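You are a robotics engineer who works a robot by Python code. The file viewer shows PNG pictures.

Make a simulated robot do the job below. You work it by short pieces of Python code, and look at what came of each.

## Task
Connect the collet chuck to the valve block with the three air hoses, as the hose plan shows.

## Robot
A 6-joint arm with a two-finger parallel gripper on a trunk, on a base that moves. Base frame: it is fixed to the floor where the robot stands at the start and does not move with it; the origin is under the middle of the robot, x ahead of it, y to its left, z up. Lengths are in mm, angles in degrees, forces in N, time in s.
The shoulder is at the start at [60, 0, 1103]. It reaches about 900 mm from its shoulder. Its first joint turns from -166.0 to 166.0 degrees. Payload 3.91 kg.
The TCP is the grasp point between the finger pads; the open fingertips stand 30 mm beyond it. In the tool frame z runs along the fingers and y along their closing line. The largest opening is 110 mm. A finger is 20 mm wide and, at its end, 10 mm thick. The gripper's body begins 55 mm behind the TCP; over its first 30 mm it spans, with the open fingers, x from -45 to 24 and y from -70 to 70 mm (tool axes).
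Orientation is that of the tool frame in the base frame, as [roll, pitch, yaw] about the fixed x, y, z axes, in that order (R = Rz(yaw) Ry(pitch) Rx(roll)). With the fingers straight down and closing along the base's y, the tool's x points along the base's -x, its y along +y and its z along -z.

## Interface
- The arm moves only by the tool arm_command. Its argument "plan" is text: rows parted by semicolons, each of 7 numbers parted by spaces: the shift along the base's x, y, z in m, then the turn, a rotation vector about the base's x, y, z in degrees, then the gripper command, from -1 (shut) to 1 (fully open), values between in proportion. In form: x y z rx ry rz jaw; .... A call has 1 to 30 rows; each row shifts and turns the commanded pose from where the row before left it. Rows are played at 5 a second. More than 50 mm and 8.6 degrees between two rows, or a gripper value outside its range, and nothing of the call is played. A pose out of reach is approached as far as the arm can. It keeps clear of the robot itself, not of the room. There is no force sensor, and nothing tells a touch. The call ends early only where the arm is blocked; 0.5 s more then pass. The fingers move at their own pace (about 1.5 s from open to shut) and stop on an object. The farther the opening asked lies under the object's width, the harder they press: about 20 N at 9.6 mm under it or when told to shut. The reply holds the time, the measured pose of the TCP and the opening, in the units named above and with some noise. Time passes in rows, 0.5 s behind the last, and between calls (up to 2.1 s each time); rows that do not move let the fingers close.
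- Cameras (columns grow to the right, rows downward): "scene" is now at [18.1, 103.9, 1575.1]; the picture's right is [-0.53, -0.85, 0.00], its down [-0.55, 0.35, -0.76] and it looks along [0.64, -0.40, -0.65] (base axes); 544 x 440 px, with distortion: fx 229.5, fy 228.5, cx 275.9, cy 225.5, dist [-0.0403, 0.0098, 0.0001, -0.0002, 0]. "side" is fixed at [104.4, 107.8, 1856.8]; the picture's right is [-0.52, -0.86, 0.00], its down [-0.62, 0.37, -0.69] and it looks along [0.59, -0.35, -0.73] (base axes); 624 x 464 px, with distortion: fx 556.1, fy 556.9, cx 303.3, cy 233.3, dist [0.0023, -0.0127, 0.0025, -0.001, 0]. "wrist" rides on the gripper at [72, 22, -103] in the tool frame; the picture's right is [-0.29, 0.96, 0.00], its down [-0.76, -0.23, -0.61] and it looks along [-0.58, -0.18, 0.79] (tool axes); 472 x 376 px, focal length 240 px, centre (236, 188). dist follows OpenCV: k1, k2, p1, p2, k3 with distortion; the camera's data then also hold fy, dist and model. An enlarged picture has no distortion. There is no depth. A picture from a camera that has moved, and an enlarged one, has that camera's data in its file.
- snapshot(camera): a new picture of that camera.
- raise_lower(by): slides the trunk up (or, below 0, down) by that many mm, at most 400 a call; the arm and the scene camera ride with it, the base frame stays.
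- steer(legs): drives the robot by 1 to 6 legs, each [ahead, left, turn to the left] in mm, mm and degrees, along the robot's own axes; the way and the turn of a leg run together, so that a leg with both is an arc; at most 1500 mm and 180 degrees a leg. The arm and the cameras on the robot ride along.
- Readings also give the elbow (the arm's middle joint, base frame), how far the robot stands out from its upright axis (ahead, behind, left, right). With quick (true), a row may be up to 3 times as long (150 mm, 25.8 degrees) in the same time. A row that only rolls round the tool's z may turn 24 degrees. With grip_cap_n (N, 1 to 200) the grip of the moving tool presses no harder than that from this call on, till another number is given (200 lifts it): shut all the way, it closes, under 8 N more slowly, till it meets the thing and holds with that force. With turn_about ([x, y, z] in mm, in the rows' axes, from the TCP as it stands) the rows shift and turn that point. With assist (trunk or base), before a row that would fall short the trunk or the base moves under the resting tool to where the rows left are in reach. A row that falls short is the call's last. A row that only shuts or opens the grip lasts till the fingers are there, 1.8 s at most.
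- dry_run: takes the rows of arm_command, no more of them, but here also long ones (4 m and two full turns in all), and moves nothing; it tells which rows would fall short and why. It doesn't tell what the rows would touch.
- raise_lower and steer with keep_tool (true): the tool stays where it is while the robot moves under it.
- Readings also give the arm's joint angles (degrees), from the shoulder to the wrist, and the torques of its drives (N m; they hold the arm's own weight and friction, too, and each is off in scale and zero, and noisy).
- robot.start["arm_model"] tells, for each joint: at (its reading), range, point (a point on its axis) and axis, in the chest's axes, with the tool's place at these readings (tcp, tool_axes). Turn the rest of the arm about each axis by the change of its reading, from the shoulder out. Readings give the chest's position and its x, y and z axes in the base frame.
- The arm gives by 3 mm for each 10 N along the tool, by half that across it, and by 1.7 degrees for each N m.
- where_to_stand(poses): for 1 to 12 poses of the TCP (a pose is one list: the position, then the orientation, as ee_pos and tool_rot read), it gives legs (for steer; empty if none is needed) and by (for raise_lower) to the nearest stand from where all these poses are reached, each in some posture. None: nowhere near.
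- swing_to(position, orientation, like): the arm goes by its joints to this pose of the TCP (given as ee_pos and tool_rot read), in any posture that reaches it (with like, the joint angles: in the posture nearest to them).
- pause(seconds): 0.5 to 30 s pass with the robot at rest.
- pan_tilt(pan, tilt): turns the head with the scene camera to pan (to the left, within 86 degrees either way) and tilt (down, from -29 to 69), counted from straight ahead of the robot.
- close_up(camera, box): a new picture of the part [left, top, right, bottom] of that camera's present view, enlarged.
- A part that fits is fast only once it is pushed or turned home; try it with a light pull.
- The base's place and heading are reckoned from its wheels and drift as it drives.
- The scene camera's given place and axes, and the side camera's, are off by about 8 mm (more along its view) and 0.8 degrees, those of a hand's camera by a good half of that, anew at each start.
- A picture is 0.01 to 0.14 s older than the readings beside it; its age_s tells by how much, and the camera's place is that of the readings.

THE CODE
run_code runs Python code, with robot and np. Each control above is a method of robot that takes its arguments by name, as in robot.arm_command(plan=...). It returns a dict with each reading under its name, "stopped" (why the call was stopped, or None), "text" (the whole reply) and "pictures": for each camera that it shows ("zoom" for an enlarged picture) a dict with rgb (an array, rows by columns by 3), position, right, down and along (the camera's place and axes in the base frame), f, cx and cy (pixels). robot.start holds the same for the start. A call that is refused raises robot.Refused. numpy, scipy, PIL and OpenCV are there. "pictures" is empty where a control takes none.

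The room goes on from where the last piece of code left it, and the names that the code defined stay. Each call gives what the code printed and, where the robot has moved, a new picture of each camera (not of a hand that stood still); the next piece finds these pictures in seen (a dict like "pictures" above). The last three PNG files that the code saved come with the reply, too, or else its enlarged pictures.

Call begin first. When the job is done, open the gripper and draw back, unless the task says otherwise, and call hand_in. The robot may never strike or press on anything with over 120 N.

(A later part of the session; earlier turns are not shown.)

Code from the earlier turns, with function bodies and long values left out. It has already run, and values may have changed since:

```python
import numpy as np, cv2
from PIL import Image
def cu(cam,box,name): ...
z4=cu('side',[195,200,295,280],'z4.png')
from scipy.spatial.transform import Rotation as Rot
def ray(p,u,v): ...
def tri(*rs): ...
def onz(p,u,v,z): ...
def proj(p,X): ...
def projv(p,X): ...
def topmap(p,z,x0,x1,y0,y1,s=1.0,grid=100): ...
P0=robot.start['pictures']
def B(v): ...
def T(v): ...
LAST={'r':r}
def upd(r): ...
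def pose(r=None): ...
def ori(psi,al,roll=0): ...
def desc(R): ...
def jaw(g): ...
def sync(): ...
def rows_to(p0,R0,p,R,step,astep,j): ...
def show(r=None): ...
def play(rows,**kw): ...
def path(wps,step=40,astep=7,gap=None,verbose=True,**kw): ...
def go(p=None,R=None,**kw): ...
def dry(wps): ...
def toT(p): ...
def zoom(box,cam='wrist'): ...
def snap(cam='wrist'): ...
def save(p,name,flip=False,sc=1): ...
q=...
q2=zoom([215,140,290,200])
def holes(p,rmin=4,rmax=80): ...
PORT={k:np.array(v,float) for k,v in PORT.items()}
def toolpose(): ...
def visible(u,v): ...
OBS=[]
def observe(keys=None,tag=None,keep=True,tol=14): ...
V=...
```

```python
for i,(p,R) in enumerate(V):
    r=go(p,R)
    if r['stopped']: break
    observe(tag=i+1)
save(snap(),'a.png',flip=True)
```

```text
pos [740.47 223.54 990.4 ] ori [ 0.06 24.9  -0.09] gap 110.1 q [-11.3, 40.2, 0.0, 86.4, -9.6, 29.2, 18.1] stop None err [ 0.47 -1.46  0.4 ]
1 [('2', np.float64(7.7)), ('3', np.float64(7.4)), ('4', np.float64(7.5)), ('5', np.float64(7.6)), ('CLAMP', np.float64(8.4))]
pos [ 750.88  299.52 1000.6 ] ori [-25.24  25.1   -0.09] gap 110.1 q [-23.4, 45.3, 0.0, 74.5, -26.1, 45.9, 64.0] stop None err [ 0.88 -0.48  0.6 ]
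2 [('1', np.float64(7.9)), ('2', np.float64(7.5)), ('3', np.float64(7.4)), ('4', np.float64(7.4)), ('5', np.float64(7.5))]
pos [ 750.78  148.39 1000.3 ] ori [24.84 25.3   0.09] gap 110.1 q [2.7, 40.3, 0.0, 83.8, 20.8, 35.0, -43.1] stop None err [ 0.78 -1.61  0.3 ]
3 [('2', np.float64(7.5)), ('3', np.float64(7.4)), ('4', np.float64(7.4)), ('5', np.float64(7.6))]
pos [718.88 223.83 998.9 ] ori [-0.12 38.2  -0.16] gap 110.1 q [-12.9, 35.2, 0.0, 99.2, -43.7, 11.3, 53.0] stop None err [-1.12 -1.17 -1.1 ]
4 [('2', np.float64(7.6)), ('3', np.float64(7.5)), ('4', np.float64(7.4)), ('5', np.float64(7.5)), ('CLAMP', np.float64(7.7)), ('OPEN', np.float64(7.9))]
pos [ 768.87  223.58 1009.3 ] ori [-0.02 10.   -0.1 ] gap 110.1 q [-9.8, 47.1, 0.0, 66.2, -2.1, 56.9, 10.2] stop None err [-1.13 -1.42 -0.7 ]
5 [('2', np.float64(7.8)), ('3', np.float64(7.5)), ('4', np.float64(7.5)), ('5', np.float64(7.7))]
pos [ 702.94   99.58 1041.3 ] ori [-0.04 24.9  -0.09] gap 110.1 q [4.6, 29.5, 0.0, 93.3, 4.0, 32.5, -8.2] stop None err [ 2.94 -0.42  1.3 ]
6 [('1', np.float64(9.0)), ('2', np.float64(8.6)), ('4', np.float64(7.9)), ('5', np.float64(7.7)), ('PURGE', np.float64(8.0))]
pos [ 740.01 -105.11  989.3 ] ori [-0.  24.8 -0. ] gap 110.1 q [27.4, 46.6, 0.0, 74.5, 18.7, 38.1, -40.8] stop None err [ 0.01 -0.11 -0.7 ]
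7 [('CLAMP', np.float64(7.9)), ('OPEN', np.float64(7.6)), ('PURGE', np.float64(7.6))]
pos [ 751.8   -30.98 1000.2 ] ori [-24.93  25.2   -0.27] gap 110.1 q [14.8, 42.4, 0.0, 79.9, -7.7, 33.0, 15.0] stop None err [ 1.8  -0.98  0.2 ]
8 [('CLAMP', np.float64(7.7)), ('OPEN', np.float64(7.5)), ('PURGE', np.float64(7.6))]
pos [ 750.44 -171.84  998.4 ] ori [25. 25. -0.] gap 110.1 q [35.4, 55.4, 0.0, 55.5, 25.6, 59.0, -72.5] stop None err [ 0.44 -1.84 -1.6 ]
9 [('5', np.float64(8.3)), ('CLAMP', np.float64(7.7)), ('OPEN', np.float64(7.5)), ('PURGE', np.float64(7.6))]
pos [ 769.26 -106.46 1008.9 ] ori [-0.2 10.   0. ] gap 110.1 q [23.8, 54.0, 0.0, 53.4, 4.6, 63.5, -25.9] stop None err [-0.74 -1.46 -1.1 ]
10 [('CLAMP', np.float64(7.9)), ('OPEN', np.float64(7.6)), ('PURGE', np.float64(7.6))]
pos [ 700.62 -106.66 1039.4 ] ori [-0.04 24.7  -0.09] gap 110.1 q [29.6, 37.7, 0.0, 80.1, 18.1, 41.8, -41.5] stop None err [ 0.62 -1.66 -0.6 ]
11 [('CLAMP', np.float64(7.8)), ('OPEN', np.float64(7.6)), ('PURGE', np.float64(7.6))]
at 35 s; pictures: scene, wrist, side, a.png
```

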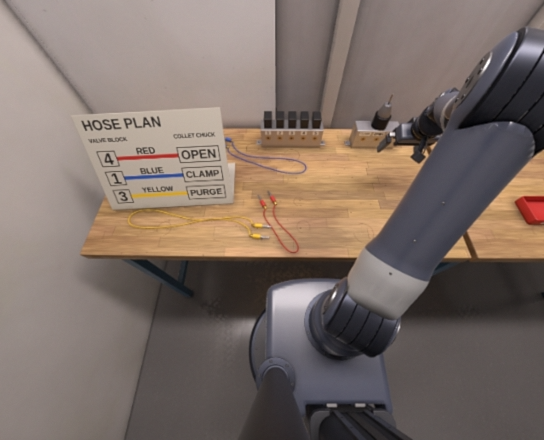

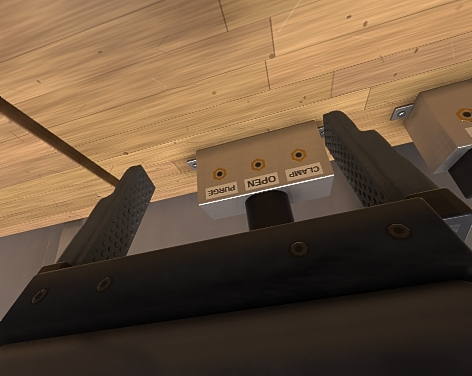

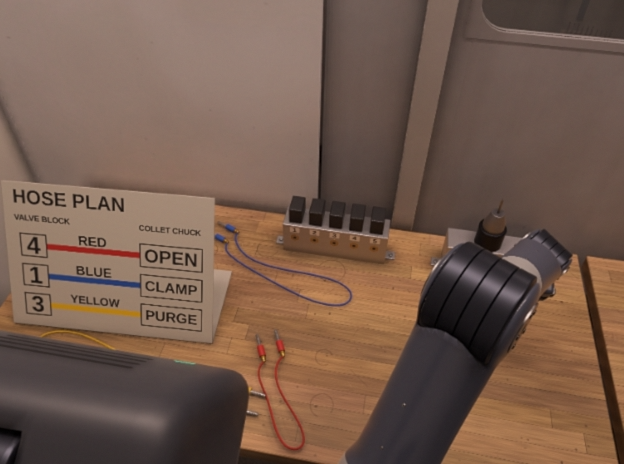

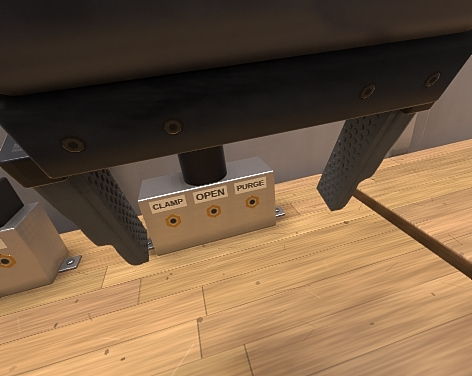

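```python
from scipy.optimize import least_squares
keys=list(PORT)
def fit(obs,usef=False,w=1.0):
    def un(x):
        return x[:3],Rot.from_rotvec(x[3:6],degrees=True).as_matrix(),x[6],{k:x[7+3*i:10+3*i] for i,k in enumerate(keys)}
    def res(x):
        dt,dR,df,P=un(x);out=[]
        for o in obs:
            c=dR.T@(o['Rc'].T@(P[o['k']]-o['pos'])-dt)
            out+=[(c[0]/c[2]*(1+df)-o['x'])*c[2],(c[1]/c[2]*(1+df)-o['y'])*c[2]]
        return np.array(out+list(dt/5*0.3)+list(x[3:6]/0.5*0.3)+[df*(30 if usef else 1e4)])
    x0=np.concatenate([np.zeros(7)]+[PORT[k] for k in keys])
    s=least_squares(res,x0,loss='soft_l1',f_scale=0.5,x_scale='jac')
    dt,dR,df,P=un(s.x);rr=s.fun[:-7].reshape(-1,2)
    cov=np.linalg.inv(s.jac.T@s.jac)*np.mean(rr**2)
    print('dt',dt,'rot',s.x[3:6],'df',df,'rms',np.sqrt(np.mean(rr**2)),'sd',np.sqrt(np.diag(cov))[:10])
    for k in keys: print(k,P[k])
    for t in sorted(set(o['tag'] for o in obs),key=str):
        m=[i for i,o in enumerate(obs) if o['tag']==t];print(t,rr[m].mean(0),rr[m].std(0))
    return dt,dR,P
dt,dR,P=fit(OBS)
_=fit(OBS,True)
```

```text
dt [8.33 2.47 5.94] rot [ 0.26 -0.16 -0.2 ] df 9.721240820524287e-08 rms 0.5736528442058414 sd [1.1  2.14 1.24 0.25 0.12 0.08 0.   1.17 0.91 2.49]
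1 [865.35 319.33 931.63]
2 [864.64 274.46 931.68]
3 [864.07 229.58 931.7 ]
4 [863.35 184.65 931.45]
5 [862.35 139.77 931.51]
CLAMP [859.74 -48.48 931.91]
OPEN [ 858.3  -100.14  932.29]
PURGE [ 857.88 -151.99  931.91]
0 [-0.35 -0.56] [0.16 0.45]
1 [-0.41  0.03] [0.14 0.3 ]
10 [-0.15 -0.53] [0.24 0.05]
11 [-0.15 -0.99] [0.06 0.02]
2 [-0.1   0.48] [0.19 0.3 ]
3 [ 0.21 -0.16] [0.09 0.15]
4 [ 0.8  -0.53] [0.56 0.34]
5 [0.31 0.85] [0.13 0.11]
6 [0.17 1.07] [0.12 0.18]
7 [ 0.61 -0.39] [0.03 0.04]
8 [-0.14  0.61] [0.1  0.12]
9 [-0.34  0.35] [0.3  0.13]
dt [8.41 2.44 4.86] rot [ 0.26 -0.18 -0.2 ] df 0.003489050698640588 rms 0.5760110483424294 sd [1.12 2.15 3.54 0.25 0.13 0.08 0.01 1.18 0.95 2.52]
1 [865.41 319.43 931.56]
2 [864.66 274.52 931.64]
3 [864.05 229.61 931.68]
4 [863.33 184.66 931.44]
5 [862.37 139.75 931.47]
CLAMP [859.71 -48.42 931.9 ]
OPEN [ 858.32 -100.11  932.25]
PURGE [ 857.9  -151.99  931.86]
0 [-0.34 -0.56] [0.13 0.46]
1 [-0.39  0.02] [0.1 0.3]
10 [-0.16 -0.53] [0.21 0.05]
11 [-0.13 -1.01] [0.04 0.03]
2 [-0.1   0.48] [0.18 0.3 ]
3 [ 0.21 -0.16] [0.09 0.15]
4 [ 0.83 -0.53] [0.58 0.34]
5 [0.31 0.85] [0.15 0.11]
6 [0.16 1.07] [0.12 0.18]
7 [ 0.61 -0.4 ] [0.03 0.04]
8 [-0.13  0.6 ] [0.09 0.12]
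9 [-0.33  0.36] [0.29 0.13]
at 35 s; pictures: none, as the robot has not moved
```

```python
cp=np.mean([o['tool'][1].T@(o['pos']-o['tool'][0]) for o in OBS],0)
cR=Rot.from_matrix([o['tool'][1].T@o['Rc'] for o in OBS]).mean().as_matrix()
print(cp,cR)
CAL={'dt':dt,'dR':dR}
print('cam in tool',cp+cR@dt)
def cal(q):
    Rc=np.stack([q['right'],q['down'],q['along']],1);q=dict(q)
    q['position']=q['position']+Rc@CAL['dt'];R2=Rc@CAL['dR']
    q['right'],q['down'],q['along']=R2.T
    return q
def intool(q):
    q=dict(q);q['position']=cp+cR@CAL['dt'];q['right'],q['down'],q['along']=(cR@CAL['dR']).T
    return q
def drawpts(q,lines,col=(0,255,0),im=None,sc=1):
    if im is None: im=cv2.resize(q['rgb'],None,fx=sc,fy=sc,interpolation=cv2.INTER_CUBIC) if sc!=1 else q['rgb'].copy()
    for L in lines:
        pts=np.array([(proj(q,X)+0.5)*sc-0.5 for X in L])
        cv2.polylines(im,[np.round(pts*16).astype(np.int32)],False,col,1,cv2.LINE_AA,4)
    return im
def fingers(g):
    L=[]
    for s in (1,-1):
        y=s*g/2
        L.append([(10,y,-20),(10,y,30),(-10,y,30),(-10,y,-20)]);L.append([(10,y,30),(10,y+10*s,30),(-10,y+10*s,30),(-10,y,30)])
    return L
def bright(q,g=0.6):
    q=dict(q);q['rgb']=(255*(q['rgb']/255.)**g).astype(np.uint8);return q
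F={}
F['a']=zoom([90,150,190,230]);F['b']=zoom([295,100,395,180])
go(gap=30)
F['g']=LAST['r']['finger_gap']
F['c']=zoom([175,120,305,224])
save(drawpts(intool(bright(F['a'])),fingers(110.1),sc=2),'a.png')
save(drawpts(intool(bright(F['b'])),fingers(110.1),sc=2),'b.png')
save(drawpts(intool(bright(F['c'])),fingers(F['g']),sc=2),'c.png')
```

```text
[  72.55   21.34 -103.11] [[-0.29 -0.76 -0.58]
 [ 0.96 -0.23 -0.18]
 [-0.   -0.61  0.79]]
cam in tool [ 64.8  27.7 -99.9]
pos [ 700.84 -106.46 1039.6 ] ori [-0.14 25.   -0.09] gap 30.4 q [29.6, 37.6, 0.0, 80.2, 18.3, 41.6, -41.7] stop None err [ 0.84 -1.46 -0.4 ]
at 36 s; pictures: scene, wrist, side, a.png, b.png, c.png
```

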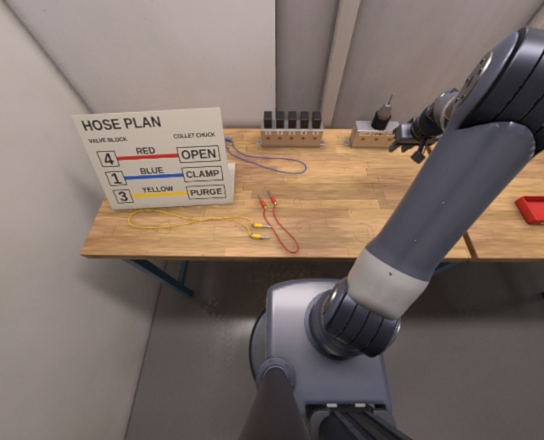

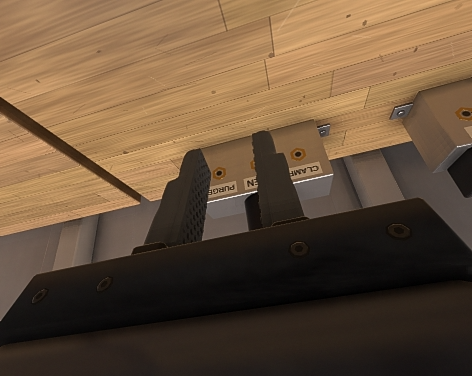

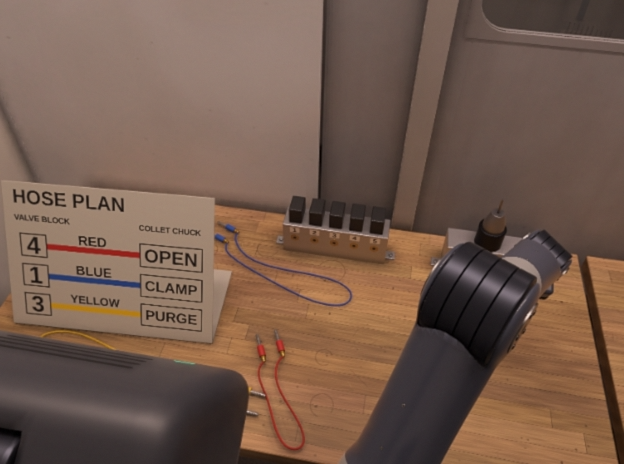

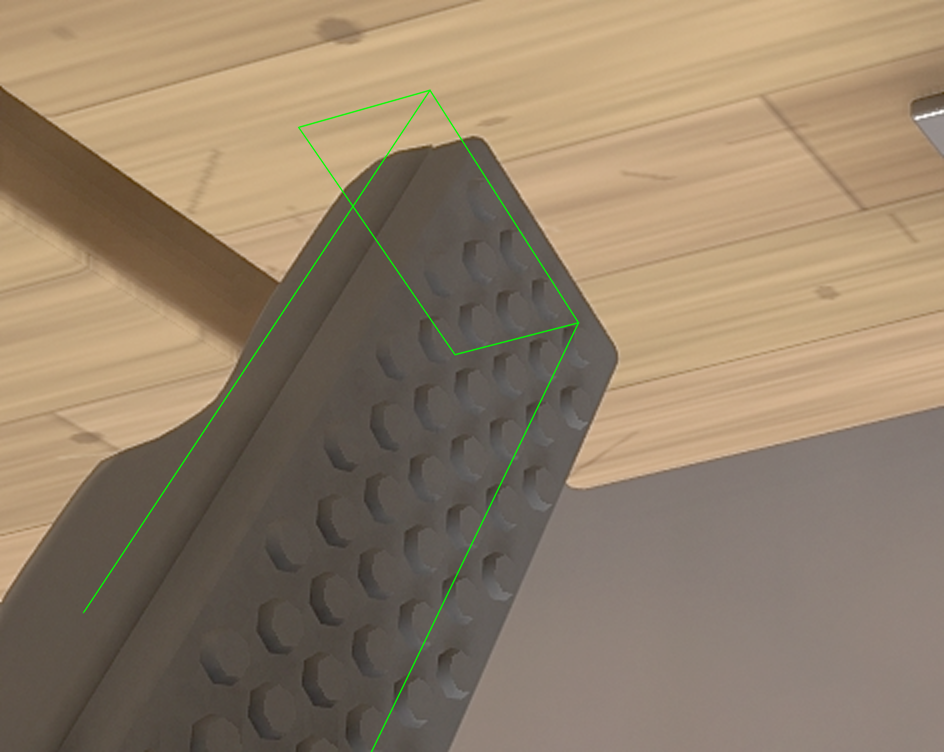

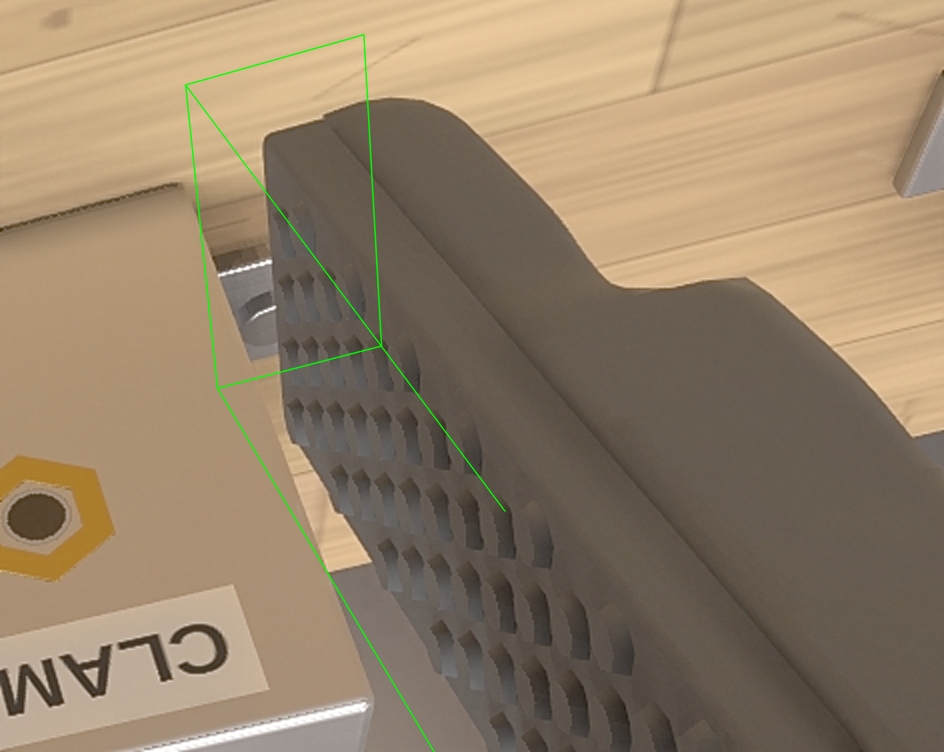

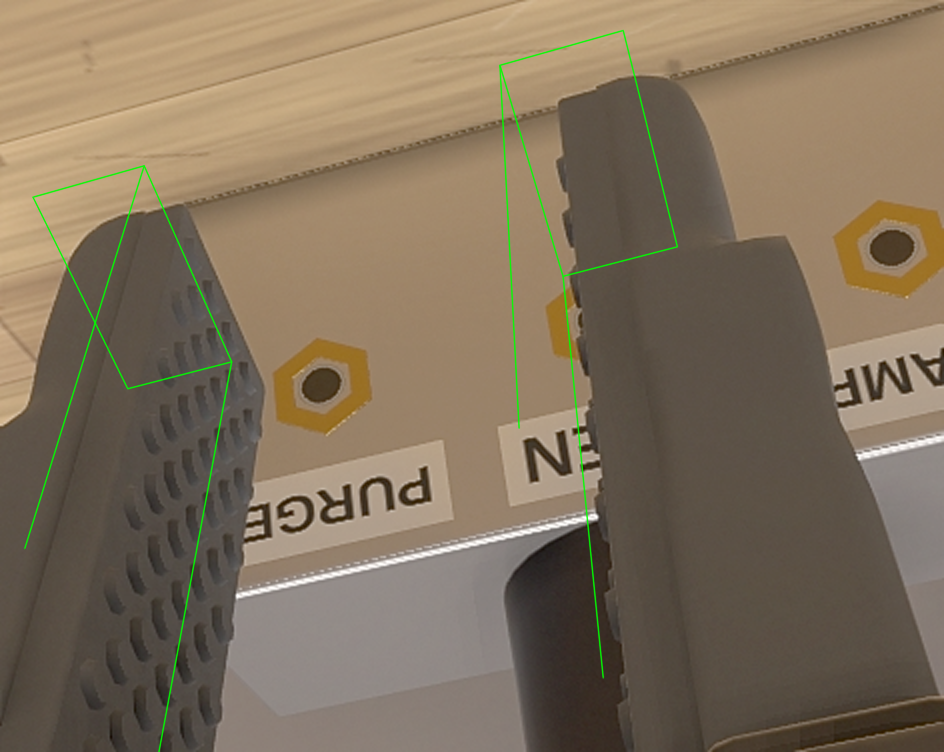

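```python
FC=[('a',(480,134),(10,-55.05,30)),('a',(620,356),(-10,-55.05,30)),('b',(262,135),(10,55.05,30)),('b',(288,437),(-10,55.05,30)),
    ('c',(187,203),(10,-15.2,30)),('c',(265,388),(-10,-15.2,30)),('c',(559,100),(10,15.2,30))]
def fres(dt,dR,de,w):
    out=[]
    for k,uv,X in FC:
        q=F[k];X=np.array(X,float);X[1]+=np.sign(X[1])*de;X[0]*=w/10
        c=dR.T@(cR.T@(X-cp)-dt)
        u=((uv[0]+.5)/2-.5-q['cx'])/q['f'];v=((uv[1]+.5)/2-.5-q['cy'])/q['f']
        out+=[c[0]-u*c[2],c[1]-v*c[2]]
    return np.array(out)
s=least_squares(lambda x:fres(x[:3],dR,x[3],x[4]),[0,0,0,0,10]);print(s.x,s.fun,cp+cR@s.x[:3])
s=least_squares(lambda x:fres(x[:3],Rot.from_rotvec(x[5:8],degrees=True).as_matrix(),x[3],x[4]),[0,0,0,0,10,0,0,0]);print(s.x,s.fun,cp+cR@s.x[:3])
def fit2(obs):
    def un(x):
        return x[:3],Rot.from_rotvec(x[3:6],degrees=True).as_matrix(),x[6],x[7],{k:x[8+3*i:11+3*i] for i,k in enumerate(keys)}
    def res(x):
        dt,dR,de,w,P=un(x);out=[]
        for o in obs:
            c=dR.T@(o['Rc'].T@(P[o['k']]-o['pos'])-dt)
            out+=[c[0]-o['x']*c[2],c[1]-o['y']*c[2]]
        return np.array(out+list(fres(dt,dR,de,w)*8)+list(dt/5)+list(x[3:6]/0.5))
    x0=np.concatenate([[0,0,0,0,0,0,0,10]]+[PORT[k] for k in keys])
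    s=least_squares(res,x0,x_scale='jac')
    dt,dR,de,w,P=un(s.x);rr=s.fun[:2*len(obs)].reshape(-1,2)
    print('dt',dt,'rot',s.x[3:6],de,w,'rms',np.sqrt(np.mean(rr**2)),fres(dt,dR,de,w))
    for k in keys: print(k,P[k])
    for t in sorted(set(o['tag'] for o in obs),key=str):
        m=[i for i,o in enumerate(obs) if o['tag']==t];print(t,rr[m].mean(0),rr[m].std(0))
    return dt,dR,P
dt2,dR2,P2=fit2(OBS)
```

```text
[ 4.49 -0.24  5.69  0.67  9.76] [ 0.1   0.16  0.19  0.27  0.01 -0.09 -0.04 -0.71 -0.23  0.03  0.14  0.33 -0.19  0.01] [ 68.11  24.68 -98.45]
[ 3.98  0.37  5.72  0.66  9.77  0.5   0.07 -0.54] [ 0.03 -0.19 -0.    0.04  0.11  0.23 -0.06 -0.34 -0.13 -0.11  0.11  0.29 -0.06  0.08] [ 67.78  24.05 -98.8 ]
dt [ 3.81 -0.39  5.58] rot [ 0.19  0.11 -0.39] 0.6676544207079675 9.790884212268724 rms 0.6822580966230036 [ 0.02 -0.08  0.07  0.1   0.09  0.14 -0.08 -0.45 -0.17 -0.07  0.13  0.3  -0.08  0.05]
1 [862.8  317.61 928.57]
2 [862.85 272.23 928.53]
3 [863.05 226.95 928.34]
4 [861.7  182.06 928.58]
5 [860.56 137.2  928.9 ]
CLAMP [858.42 -50.83 929.1 ]
OPEN [ 857.46 -102.89  929.29]
PURGE [ 857.33 -155.11  928.54]
0 [-0.51 -0.94] [0.18 0.25]
1 [-0.41 -0.21] [0.2 0.1]
10 [0.05 0.01] [0.14 0.16]
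11 [-0.36 -0.65] [0.06 0.16]
2 [-0.2   0.87] [0.26 0.32]
3 [ 0.87 -0.8 ] [0.24 0.16]
4 [ 0.47 -0.8 ] [0.16 0.05]
5 [0.56 0.83] [0.25 0.23]
6 [-0.12  1.22] [0.27 0.31]
7 [ 0.6  -0.14] [0.06 0.23]
8 [0.09 1.34] [0.13 0.2 ]
9 [-0.14  0.21] [0.13 0.3 ]
at 36 s; pictures: none, as the robot has not moved
```

```python
CAL['dt'],CAL['dR']=dt2,dR2
PORT.update({k:v.copy() for k,v in P2.items()})
sd=toT(P0['side']);sc0=toT(P0['scene']);sc1=toT(seen['scene'])
print('top right',tri(ray(sd,215,198),ray(sc0,219,171),ray(sc1,219,107)))
print('top left',tri(ray(sd,3,181),ray(sc0,124,167),ray(sc1,72,114)))
print('bottom right',tri(ray(sd,213,343),ray(sc0,220,242),ray(sc1,234,204)))
print('foot',tri(ray(sd,232,271),ray(sc0,231,216),ray(sc1,235,164)))
for n,a in [('b1tip',(155,124)),('b1end',(277,186)),('b2end',(217,241))]:
    print(n,onz(toT(z4),*a,890))
dry([((700,200,1050),ori(20,25)),((800,380,1050),ori(60,25)),((860,470,980),ori(64,25)),((895,490,912),ori(64,25))])
```

```text
top right (array([ 711.35,  443.41, 1157.65]), [5.57, 5.25, 7.63])
top left (array([ 703.66,  860.8 , 1145.99]), [12.43, 5.79, 17.61])
bottom right (array([562.11, 429.02, 911.73]), [7.22, 2.77, 6.28])
foot (array([751.14, 444.21, 899.62]), [8.38, 3.5, 7.53])
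b1tip [904.27 532.92 890.  ]
b1end [878.74 472.31 890.  ]
b2end [844.  488.3 890. ]
would fall short: row 4 (row 4: joint 3 at its end (1 is at the shoulder); short by 26.0 mm and 0.0 degrees; no clear posture reaches the last pose from here; it does with the base 100.0 mm ahead and 0.0 to the left; it does with the tool turned by [-10.0, -27.0, -9.0] degrees about the base axes; with assist the robot looks for a place from which the rows are in reach)
at 36 s; pictures: scene, wrist, side
```

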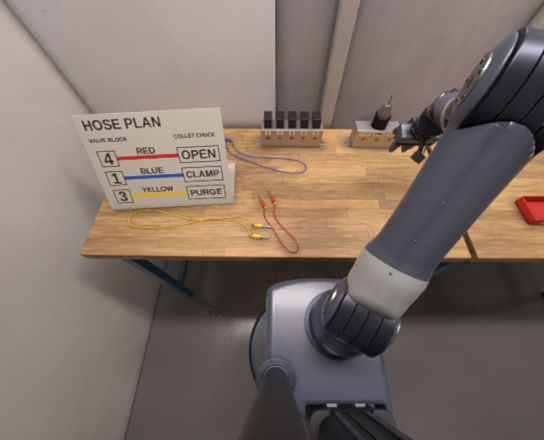

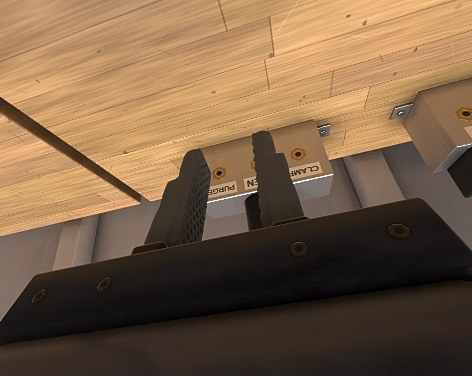

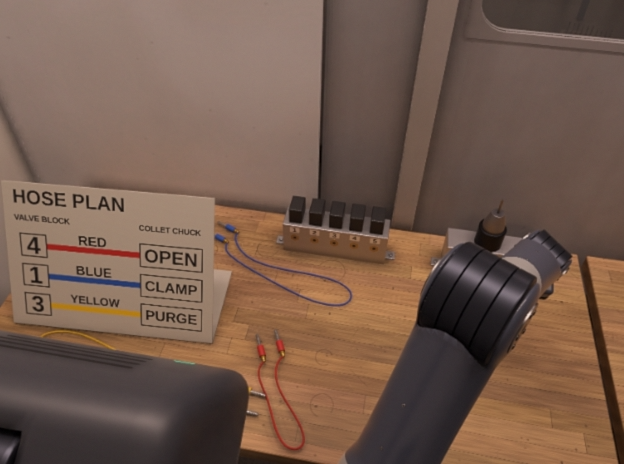

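```python
path([((700,200,1050),ori(20,25)),((810,400,1020),ori(55,25))],gap=110)
upd(robot.pause(seconds=0.5))
s=cal(snap());u,v=proj(s,(870,500,887));print(u,v)
A1=cal(zoom([u-60,v-50,u+60,v+46]));save(A1,'a.png',sc=2)
```

```text
pos [ 809.65  396.87 1016.9 ] ori [54.84 25.1   0.09] gap 110.2 q [-19.2, 55.3, 0.0, 52.5, 18.3, 53.1, -44.7] stop None err [-0.35 -3.13 -3.1 ]
252.45334346488252 132.06109514155955
at 41 s; pictures: scene, wrist, side, a.png
```

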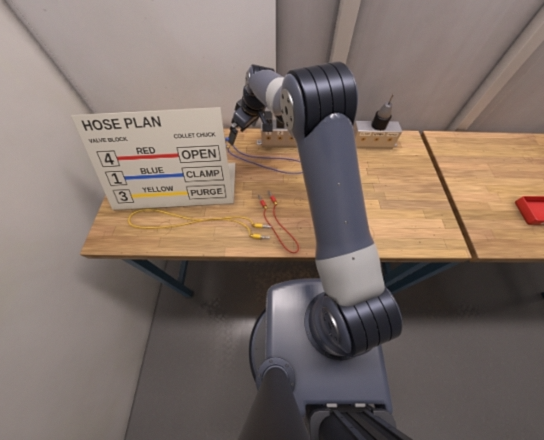

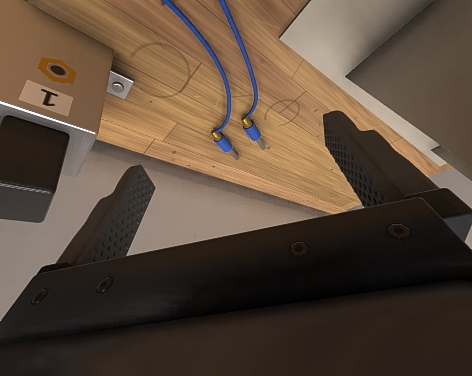

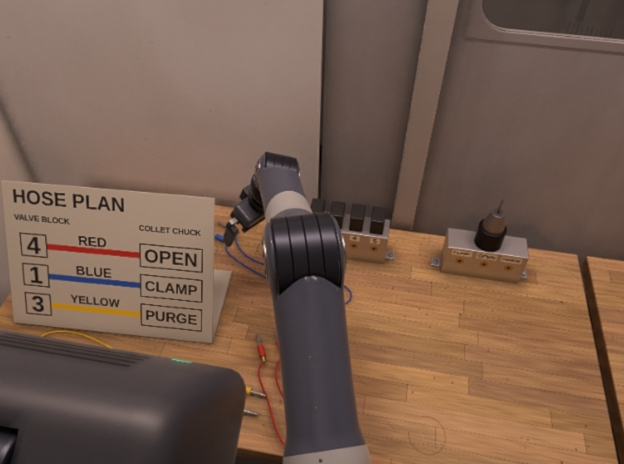

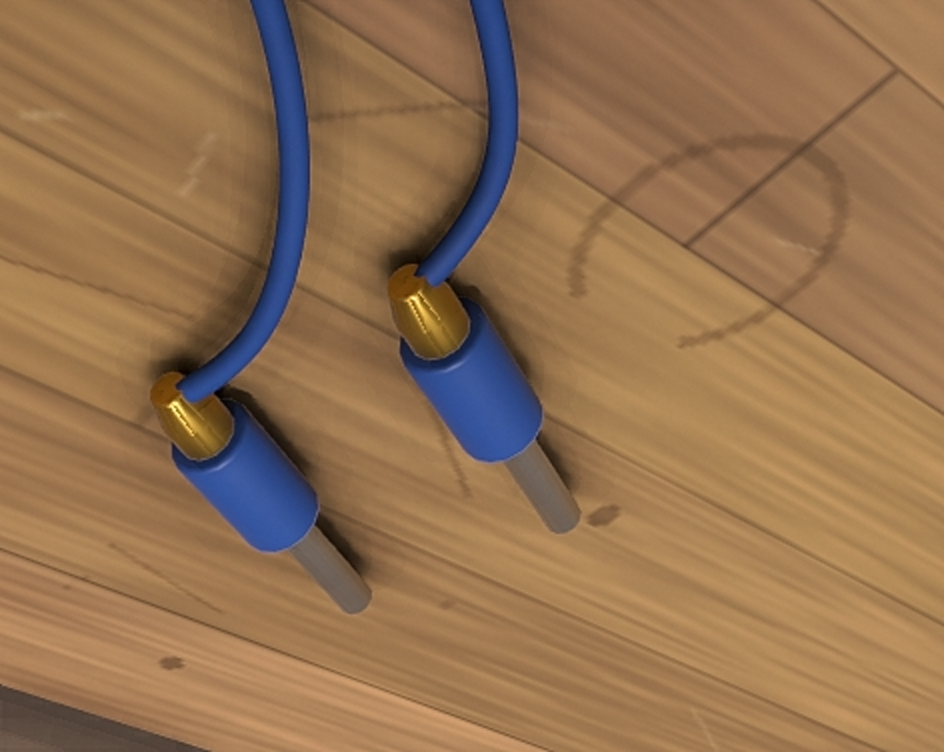

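```python
def look(X,w=120,name=None,sc=2):
    upd(robot.pause(seconds=0.5))
    s=cal(snap());u,v=proj(s,X);h=w*376/472
    x0=np.clip(u-w/2,0,472-w);y0=np.clip(v-h/2,0,376-h)
    q=cal(zoom([x0,y0,x0+w,y0+h]));q['tool']=pose()
    if name: save(q,name,sc=sc)
    return q
go((850,460,1000),ori(55,22));A2=look((870,500,887),140,'a.png')
go((790,330,1030),ori(35,20));A3=look((870,500,887),110,'b.png')
```

```text
pos [849.05 459.47 998.  ] ori [54.64 21.7   0.09] gap 110.2 q [-23.6, 69.4, 0.0, 27.5, 12.7, 65.0, -35.3] stop None err [-0.95 -0.53 -2.  ]
pos [ 790.28  327.91 1028.5 ] ori [34.83 20.1   0.09] gap 110.2 q [-16.3, 47.9, 0.0, 62.8, 8.4, 50.4, -23.3] stop None err [ 0.28 -2.09 -1.5 ]
at 44 s; pictures: scene, wrist, side, a.png, b.png
```

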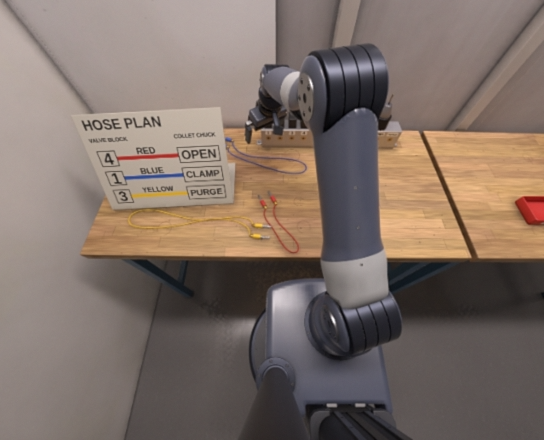

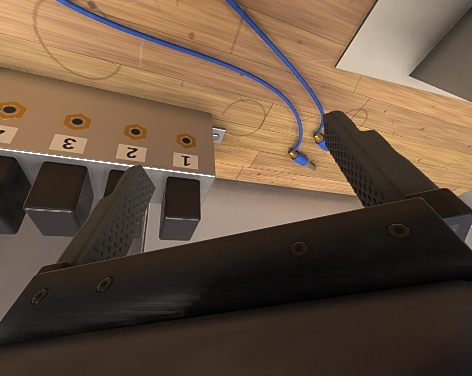

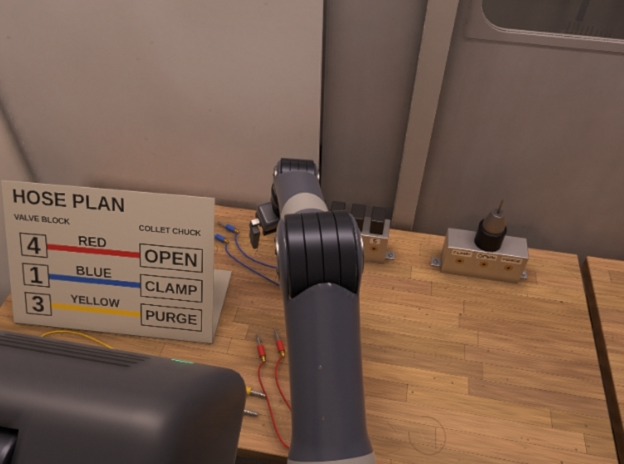

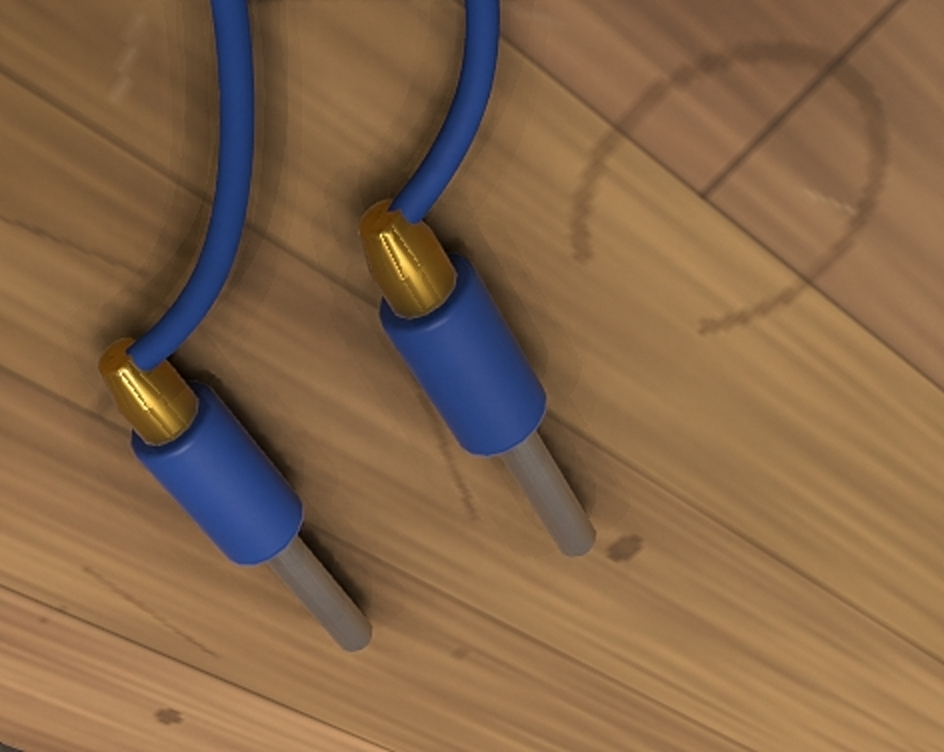

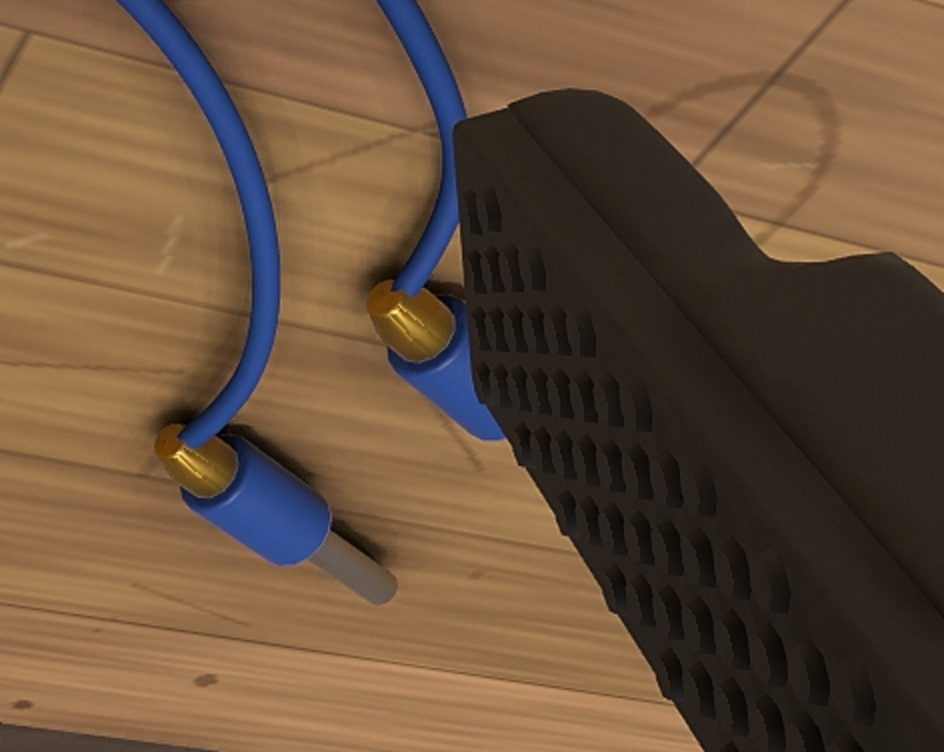

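```python
def r2(q,u,v): return ray(q,(u+.5)/2-.5,(v+.5)/2-.5)
def z2_(q,u,v,z): return onz(q,(u+.5)/2-.5,(v+.5)/2-.5,z)
print('knot',tri(r2(A1,172,663),r2(A2,169,717),r2(A3,206,681)))
print('knot2',tri(r2(A1,604,516),r2(A2,624,548)))
print('knot3',tri(r2(A1,448,604),r2(A2,462,653),r2(A3,478,575)))
print('joint',tri(r2(A1,687,246),r2(A2,705,196)))
print('b1 rear',tri(r2(A1,167,388),r2(A2,117,356),r2(A3,170,440)))
print('b1 tip',tri(r2(A1,356,599),r2(A2,354,636),r2(A3,383,589)))
print('b2 rear',tri(r2(A1,405,280),r2(A2,378,217),r2(A3,384,298)))
print('b2 tip',tri(r2(A1,564,519),r2(A2,578,540)))
```

```text
knot (array([959.62, 507.4 , 880.2 ]), [0.24, 0.5, 0.74])
knot2 (array([884.22, 544.78, 882.08]), [0.09, 0.09])
knot3 (array([917.09, 538.11, 882.55]), [0.26, 0.55, 0.67])
joint (array([834.78, 510.12, 881.62]), [0.15, 0.15])
b1 rear (array([893.5 , 459.69, 887.5 ]), [0.09, 0.33, 0.41])
b1 tip (array([917.67, 515.67, 889.27]), [0.18, 0.23, 0.38])
b2 rear (array([857.56, 474.48, 888.82]), [0.22, 0.3, 0.36])
b2 tip (array([882.41, 531.32, 889.49]), [0.19, 0.19])
at 44 s; pictures: none, as the robot has not moved
```

```python
from scipy.spatial import ConvexHull
# origin: sleeve centre; s along the plug
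DIM=dict(r=7.5,L=25.,rs=3.,Ls=26.,rc0=5.5,rc1=3.3,Lc=13.)
def parts(D):
    h=D['L']/2;r=D['r'];b=0.7
    return {'sleeve':[(-h,r-b),(-h+b,r),(h-b,r),(h,r-b)],
            'stem':[(h,D['rs']),(h+D['Ls']-1.0,D['rs']),(h+D['Ls'],D['rs']-1.0)],
            'cone':[(-h,D['rc0']),(-h-D['Lc']*0.35,D['rc0']),(-h-D['Lc'],D['rc1'])]}
TH=np.linspace(0,2*np.pi,48,endpoint=False)
def hull(q,c,d,prof):
    a=np.cross(d,[0.1,0.93,0.35]);a/=np.linalg.norm(a);b=np.cross(d,a)
    X=np.concatenate([c+s*d+r*(np.outer(np.cos(TH),a)+np.outer(np.sin(TH),b)) for s,r in prof])
    u,v=projv(q,X);p=np.stack([u,v],1);return p[ConvexHull(p).vertices]
def sdist(H,pts):
    e=np.roll(H,-1,0)-H;n=np.stack([e[:,1],-e[:,0]],1);n/=np.linalg.norm(n,axis=1)[:,None]
    return (pts@n.T-(H*n).sum(1)).max(1)
def samp(H,ds=3):
    e=np.roll(H,-1,0)-H;l=np.linalg.norm(e,axis=1);cl=np.r_[0,np.cumsum(l)]
    s=np.arange(0,cl[-1],ds);i=np.searchsorted(cl,s,'right')-1
    t=e[i]/l[i,None];return H[i]+t*(s-cl[i])[:,None],np.stack([t[:,1],-t[:,0]],1)
def edges(q,c,d,D,rng=5,occl=None,use=('sleeve','stem','cone')):
    Hs={k:hull(q,c,d,pf) for k,pf in parts(D).items()}
    im=cv2.GaussianBlur(cv2.cvtColor(q['rgb'],cv2.COLOR_RGB2LAB).astype(np.float32),(0,0),0.8)*np.array([0.35,1,1],np.float32)
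    out={}
    for k in use:
        p,n=samp(Hs[k]);ok=np.ones(len(p),bool)
        for k2 in Hs:
            if k2!=k: ok&=sdist(Hs[k2],p)>3
        for O in (occl or []): ok&=sdist(O,p)>4
        ok&=(p[:,0]>rng+2)&(p[:,1]>rng+2)&(p[:,0]<im.shape[1]-rng-3)&(p[:,1]<im.shape[0]-rng-3)
        p,n=p[ok],n[ok]
        if len(p)==0: continue
        ts=np.arange(-rng,rng+.01,0.25);S=p[:,None]+ts[None,:,None]*n[:,None]
        pr=cv2.remap(im,S[...,0].astype(np.float32),S[...,1].astype(np.float32),cv2.INTER_LINEAR)
        g=np.linalg.norm(pr[:,4:]-pr[:,:-4],axis=2);i=g.argmax(1);good=(g.max(1)>2.0)&(i>0)&(i<g.shape[1]-1)
        out[k]=(p+ts[i+2][:,None]*n)[good]
    return out
def dvec(psi,el=0):
    p,e=np.radians(psi),np.radians(el);return np.array([np.cos(p)*np.cos(e),np.sin(p)*np.cos(e),np.sin(e)])
def eres(q,c,d,D,E):
    pf=parts(D);return np.concatenate([sdist(hull(q,c,d,pf[k]),E[k]) for k in E if len(E[k])]+[np.zeros(0)])
def drawplug(q,c,d,D=None,E=None,sc=2,im=None):
    D=D or DIM
    if im is None: im=cv2.resize(q['rgb'],None,fx=sc,fy=sc,interpolation=cv2.INTER_CUBIC)
    for k,pf in parts(D).items():
        H=(hull(q,c,d,pf)+.5)*sc-.5;cv2.polylines(im,[np.round(H*16).astype(np.int32)],True,(0,255,0),1,cv2.LINE_AA,4)
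    for k in (E or {}):
        for p in E[k]: cv2.circle(im,tuple(np.round((p+.5)*sc-.5).astype(int).tolist()),1,(255,0,255),-1)
    return im
ZT=881.5
items=[(A1,0),(A1,1),(A2,0),(A2,1),(A3,0)]
c0=[np.array([903.5,483,889.]),np.array([867.5,498,889.])]
dk=list(DIM)
x=np.concatenate([[DIM[k] for k in dk]]+[[c0[j][0],c0[j][1],66.5] for q,j in items])
for it,rng in enumerate((10,7,4,3)):
    D=dict(zip(dk,x[:7]));Es=[edges(q,np.r_[x[7+3*i:9+3*i],ZT+D['r']],dvec(x[9+3*i]),D,rng) for i,(q,j) in enumerate(items)]
    def res(x):
        D=dict(zip(dk,x[:7]))
        return np.concatenate([eres(q,np.r_[x[7+3*i:9+3*i],ZT+D['r']],dvec(x[9+3*i]),D,Es[i]) for i,(q,j) in enumerate(items)])
    s=least_squares(res,x,loss='cauchy',f_scale=0.7,diff_step=1e-5,max_nfev=25);x=s.x
    print(x,np.median(abs(s.fun)))
D=dict(zip(dk,x[:7]))
im=drawplug(A2,np.r_[x[13:15],ZT+D['r']],dvec(x[15]),D,Es[2]);im=drawplug(A2,np.r_[x[16:18],ZT+D['r']],dvec(x[18]),D,Es[3],im=im);save(im,'a.png')
```

```text
[  6.78  24.36   3.02  27.84   4.64   2.65  11.63 902.45 480.74  66.04 867.5  496.46  66.1  902.21 481.02  66.03 867.27 496.67  66.14 903.19 480.79  65.9 ] 0.24396729226419467
[  6.78  23.82   3.03  27.88   4.8    2.85  11.9  902.56 480.92  66.06 867.57 496.62  66.11 902.3  481.22  65.99 867.35 496.84  66.13 903.23 480.87  65.91] 0.2308821295876804
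[  6.77  23.81   3.03  27.88   4.78   2.81  11.99 902.6  480.98  66.05 867.58 496.63  66.1  902.31 481.26  66.   867.37 496.87  66.14 903.29 480.94  66.  ] 0.23870002357735842
[  6.78  23.8    3.02  27.85   4.75   2.84  11.96 902.61 480.98  66.11 867.57 496.64  66.09 902.29 481.22  66.01 867.34 496.86  66.09 903.28 480.95  65.98] 0.2357706699201252
at 44 s; pictures: a.png
```

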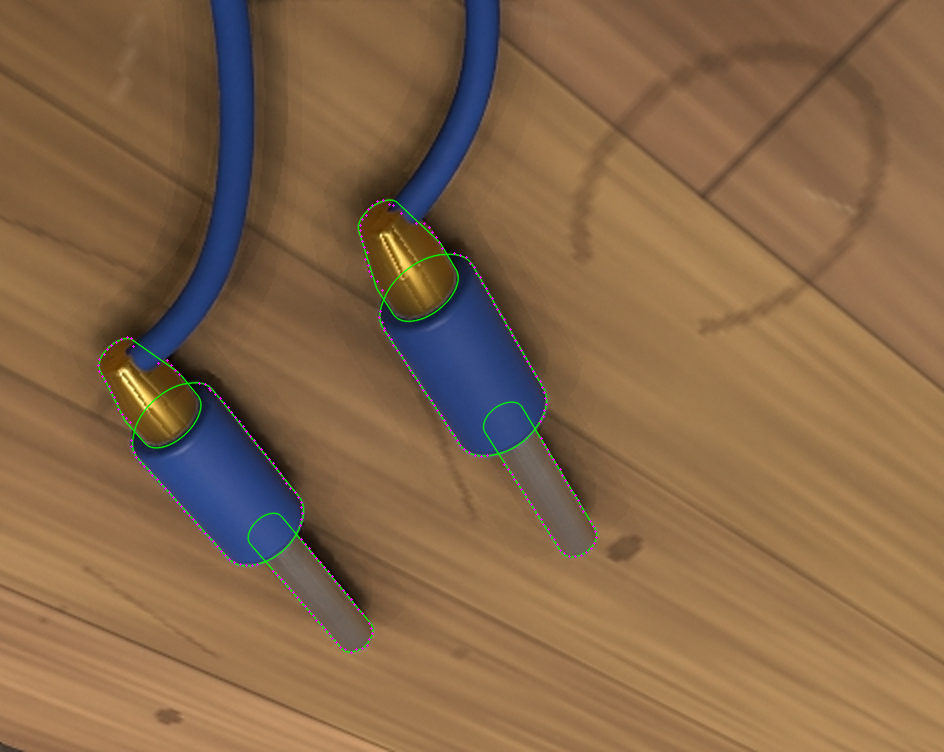

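```python
DIM=dict(r=6.8,L=24.,rs=3.,Ls=27.9,rc0=4.75,rc1=2.85,Lc=12.)
print(z2_(A1,0,0,883))
go((700,200,1030),ori(0,22))
r=upd(robot.steer(legs=[[35,30,0]]));print(r['text']);sync();show()
```

```text
[853.98 408.89 883.  ]
pos [ 700.79  199.06 1028.1 ] ori [ 0.24 22.1   0.09] gap 110.2 q [-8.6, 31.6, 0.0, 91.6, -4.8, 34.9, 11.3] stop None err [ 0.79 -0.94 -1.9 ]
clock: 47.6
ee_pos: [701.4, -319.9, 1029.4]
tool_rot: [179.9, 22.1, 138.4]
finger_gap: 110.2
joint angles: [-8.7, 31.6, 0.0, 91.7, -4.9, 34.9, 11.3]
joint torques: [0.39, -15.57, -0.36, -6.25, -0.1, -0.35, 0.11]
elbow: [421.3, -123.0, 1429.5]
trunk travel left (down, up): [-543.0, 47.0]
robot x, y, heading: [240.7, 7.8, -42.3]
stands out: [584.0, 296.0, 296.0, 296.0]
chest position: [242.1, 9.8, 1102.5]
chest axes: [[0.7379, -0.6749, -0.0008], [0.6749, 0.7379, -0.0007], [0.0011, -0.0001, 1.0]]
head pan, tilt: [0.1, 62.0]
pos [ 736.1   229.03 1029.4 ] ori [ 0.24 22.1   0.09] gap 110.2 q [-8.7, 31.6, 0.0, 91.7, -4.9, 34.9, 11.3] stop None err [0. 0. 0.]
at 48 s; pictures: scene, wrist, side
```

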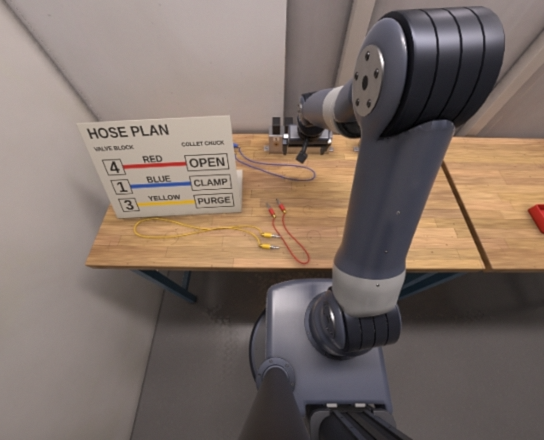

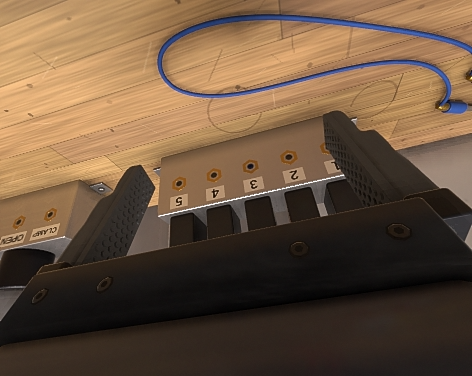

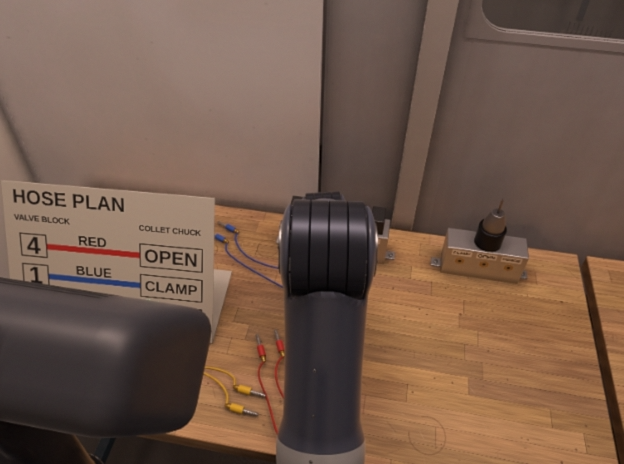

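```python
OBS0=list(OBS);OBS.clear()
observe(tag=0)
VV=[((790,290,975),ori(0,22)),((790,200,975),ori(0,22)),((750,120,1000),ori(20,22)),((760,-40,990),ori(-15,22)),((790,-103,975),ori(0,22)),((740,-150,1000),ori(10,22))]
for i,(p,R) in enumerate(VV):
    r=go(p,R)
    if r['stopped']: break
    observe(tag=i+1)
def fitports(obs):
    def P_(x):
        o={}
        for i,k in enumerate('12345'): o[k]=x[:3]+dvec(x[3]+90)*x[4]*(2-i)
        for i,k in enumerate(('CLAMP','OPEN','PURGE')): o[k]=x[5:8]+dvec(x[8]+90)*x[9]*(1-i)
        return o
    def res(x):
        P=P_(x);out=[]
        for o in obs:
            c=CAL['dR'].T@(o['Rc'].T@(P[o['k']]-o['pos'])-CAL['dt'])
            out+=[c[0]-o['x']*c[2],c[1]-o['y']*c[2]]
        return np.array(out)
    s=least_squares(res,[862,227,928,0,45,858,-103,928,0,52]);print(s.x,np.sqrt(np.mean(s.fun**2)))
    rr=s.fun.reshape(-1,2)
    for t in sorted(set(o['tag'] for o in obs),key=str):
        m=[i for i,o in enumerate(obs) if o['tag']==t];print(t,rr[m].mean(0),rr[m].std(0))
    return P_(s.x)
_=fitports(OBS0);PN=fitports(OBS)
```

```text
0 [('2', np.float64(7.9)), ('3', np.float64(7.7)), ('4', np.float64(7.6)), ('5', np.float64(7.7)), ('CLAMP', np.float64(8.5)), ('OPEN', np.float64(8.7))]
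pos [790.63 289.72 973.6 ] ori [ 0.18 22.1   0.19] gap 110.2 q [-14.7, 45.0, 0.0, 79.8, -9.0, 33.9, 20.5] stop None err [ 0.63 -0.28 -1.4 ]
1 [('1', np.float64(7.8)), ('2', np.float64(7.7)), ('3', np.float64(7.8))]
pos [791.17 198.19 974.7 ] ori [ 0.28 22.1   0.19] gap 110.2 q [-4.2, 43.3, 0.0, 83.1, -2.0, 31.6, 4.8] stop None err [ 1.17 -1.81 -0.3 ]
2 [('3', np.float64(7.9)), ('4', np.float64(7.7)), ('5', np.float64(7.8))]
pos [748.99 117.54 998.3 ] ori [19.94 22.1   0.09] gap 110.2 q [9.2, 37.2, 0.0, 88.9, 18.8, 36.0, -43.2] stop None err [-1.01 -2.46 -1.7 ]
3 [('3', np.float64(7.9)), ('4', np.float64(7.8)), ('5', np.float64(7.7)), ('CLAMP', np.float64(9.3))]
pos [758.42 -41.84 988.5 ] ori [-15.04  21.8   -0.09] gap 110.2 q [22.0, 42.9, 0.0, 80.5, 4.8, 35.1, -11.0] stop None err [-1.58 -1.84 -1.5 ]
4 [('CLAMP', np.float64(7.7)), ('OPEN', np.float64(7.6)), ('PURGE', np.float64(7.7))]
pos [ 789.19 -102.05  973.9 ] ori [ 0.07 22.    0.19] gap 110.2 q [28.8, 52.0, 0.0, 66.3, 15.7, 43.5, -39.2] stop None err [-0.81  0.95 -1.1 ]
5 [('CLAMP', np.float64(8.1)), ('OPEN', np.float64(7.7)), ('PURGE', np.float64(7.8))]
pos [ 739.94 -150.65 1000.  ] ori [ 9.97 22.    0.19] gap 110.2 q [36.9, 49.0, 0.0, 67.0, 21.1, 50.8, -59.0] stop None err [-0.06 -0.65  0.  ]
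6 [('CLAMP', np.float64(8.1)), ('OPEN', np.float64(7.8)), ('PURGE', np.float64(7.7))]
[ 861.99  227.2   928.74   -0.7    45.08  857.61 -102.89  929.07   -0.91   52.02] 0.7023525418376297
0 [-0.49 -0.95] [0.08 0.11]
1 [-0.38 -0.24] [0.25 0.07]
10 [ 0.04 -0.  ] [0.12 0.15]
11 [-0.35 -0.64] [0.01 0.09]
2 [-0.31  0.95] [0.15 0.18]
3 [ 1.08 -0.84] [0.14 0.09]
4 [ 0.53 -0.83] [0.16 0.06]
5 [0.58 0.71] [0.22 0.04]
6 [-0.22  1.34] [0.08 0.24]
7 [ 0.6  -0.12] [0.03 0.12]
8 [0.03 1.38] [0.02 0.06]
9 [-0.21  0.23] [0.36 0.26]
[ 861.5   227.33  929.89   -0.57   44.83  857.29 -102.81  929.2    -1.01   51.84] 0.47658693628546234
0 [0.3  0.74] [0.29 0.39]
1 [-0.24 -0.28] [0.21 0.09]
2 [-0.49 -0.89] [0.03 0.01]
3 [ 0.05 -0.45] [0.11 0.48]
4 [0.19 0.14] [0.19 0.13]
5 [ 0.17 -0.01] [0.03 0.18]
6 [-0.17  0.12] [0.02 0.09]
at 60 s; pictures: scene, wrist, side, 201_zoom.png, 202_zoom.png, 203_zoom.png
```

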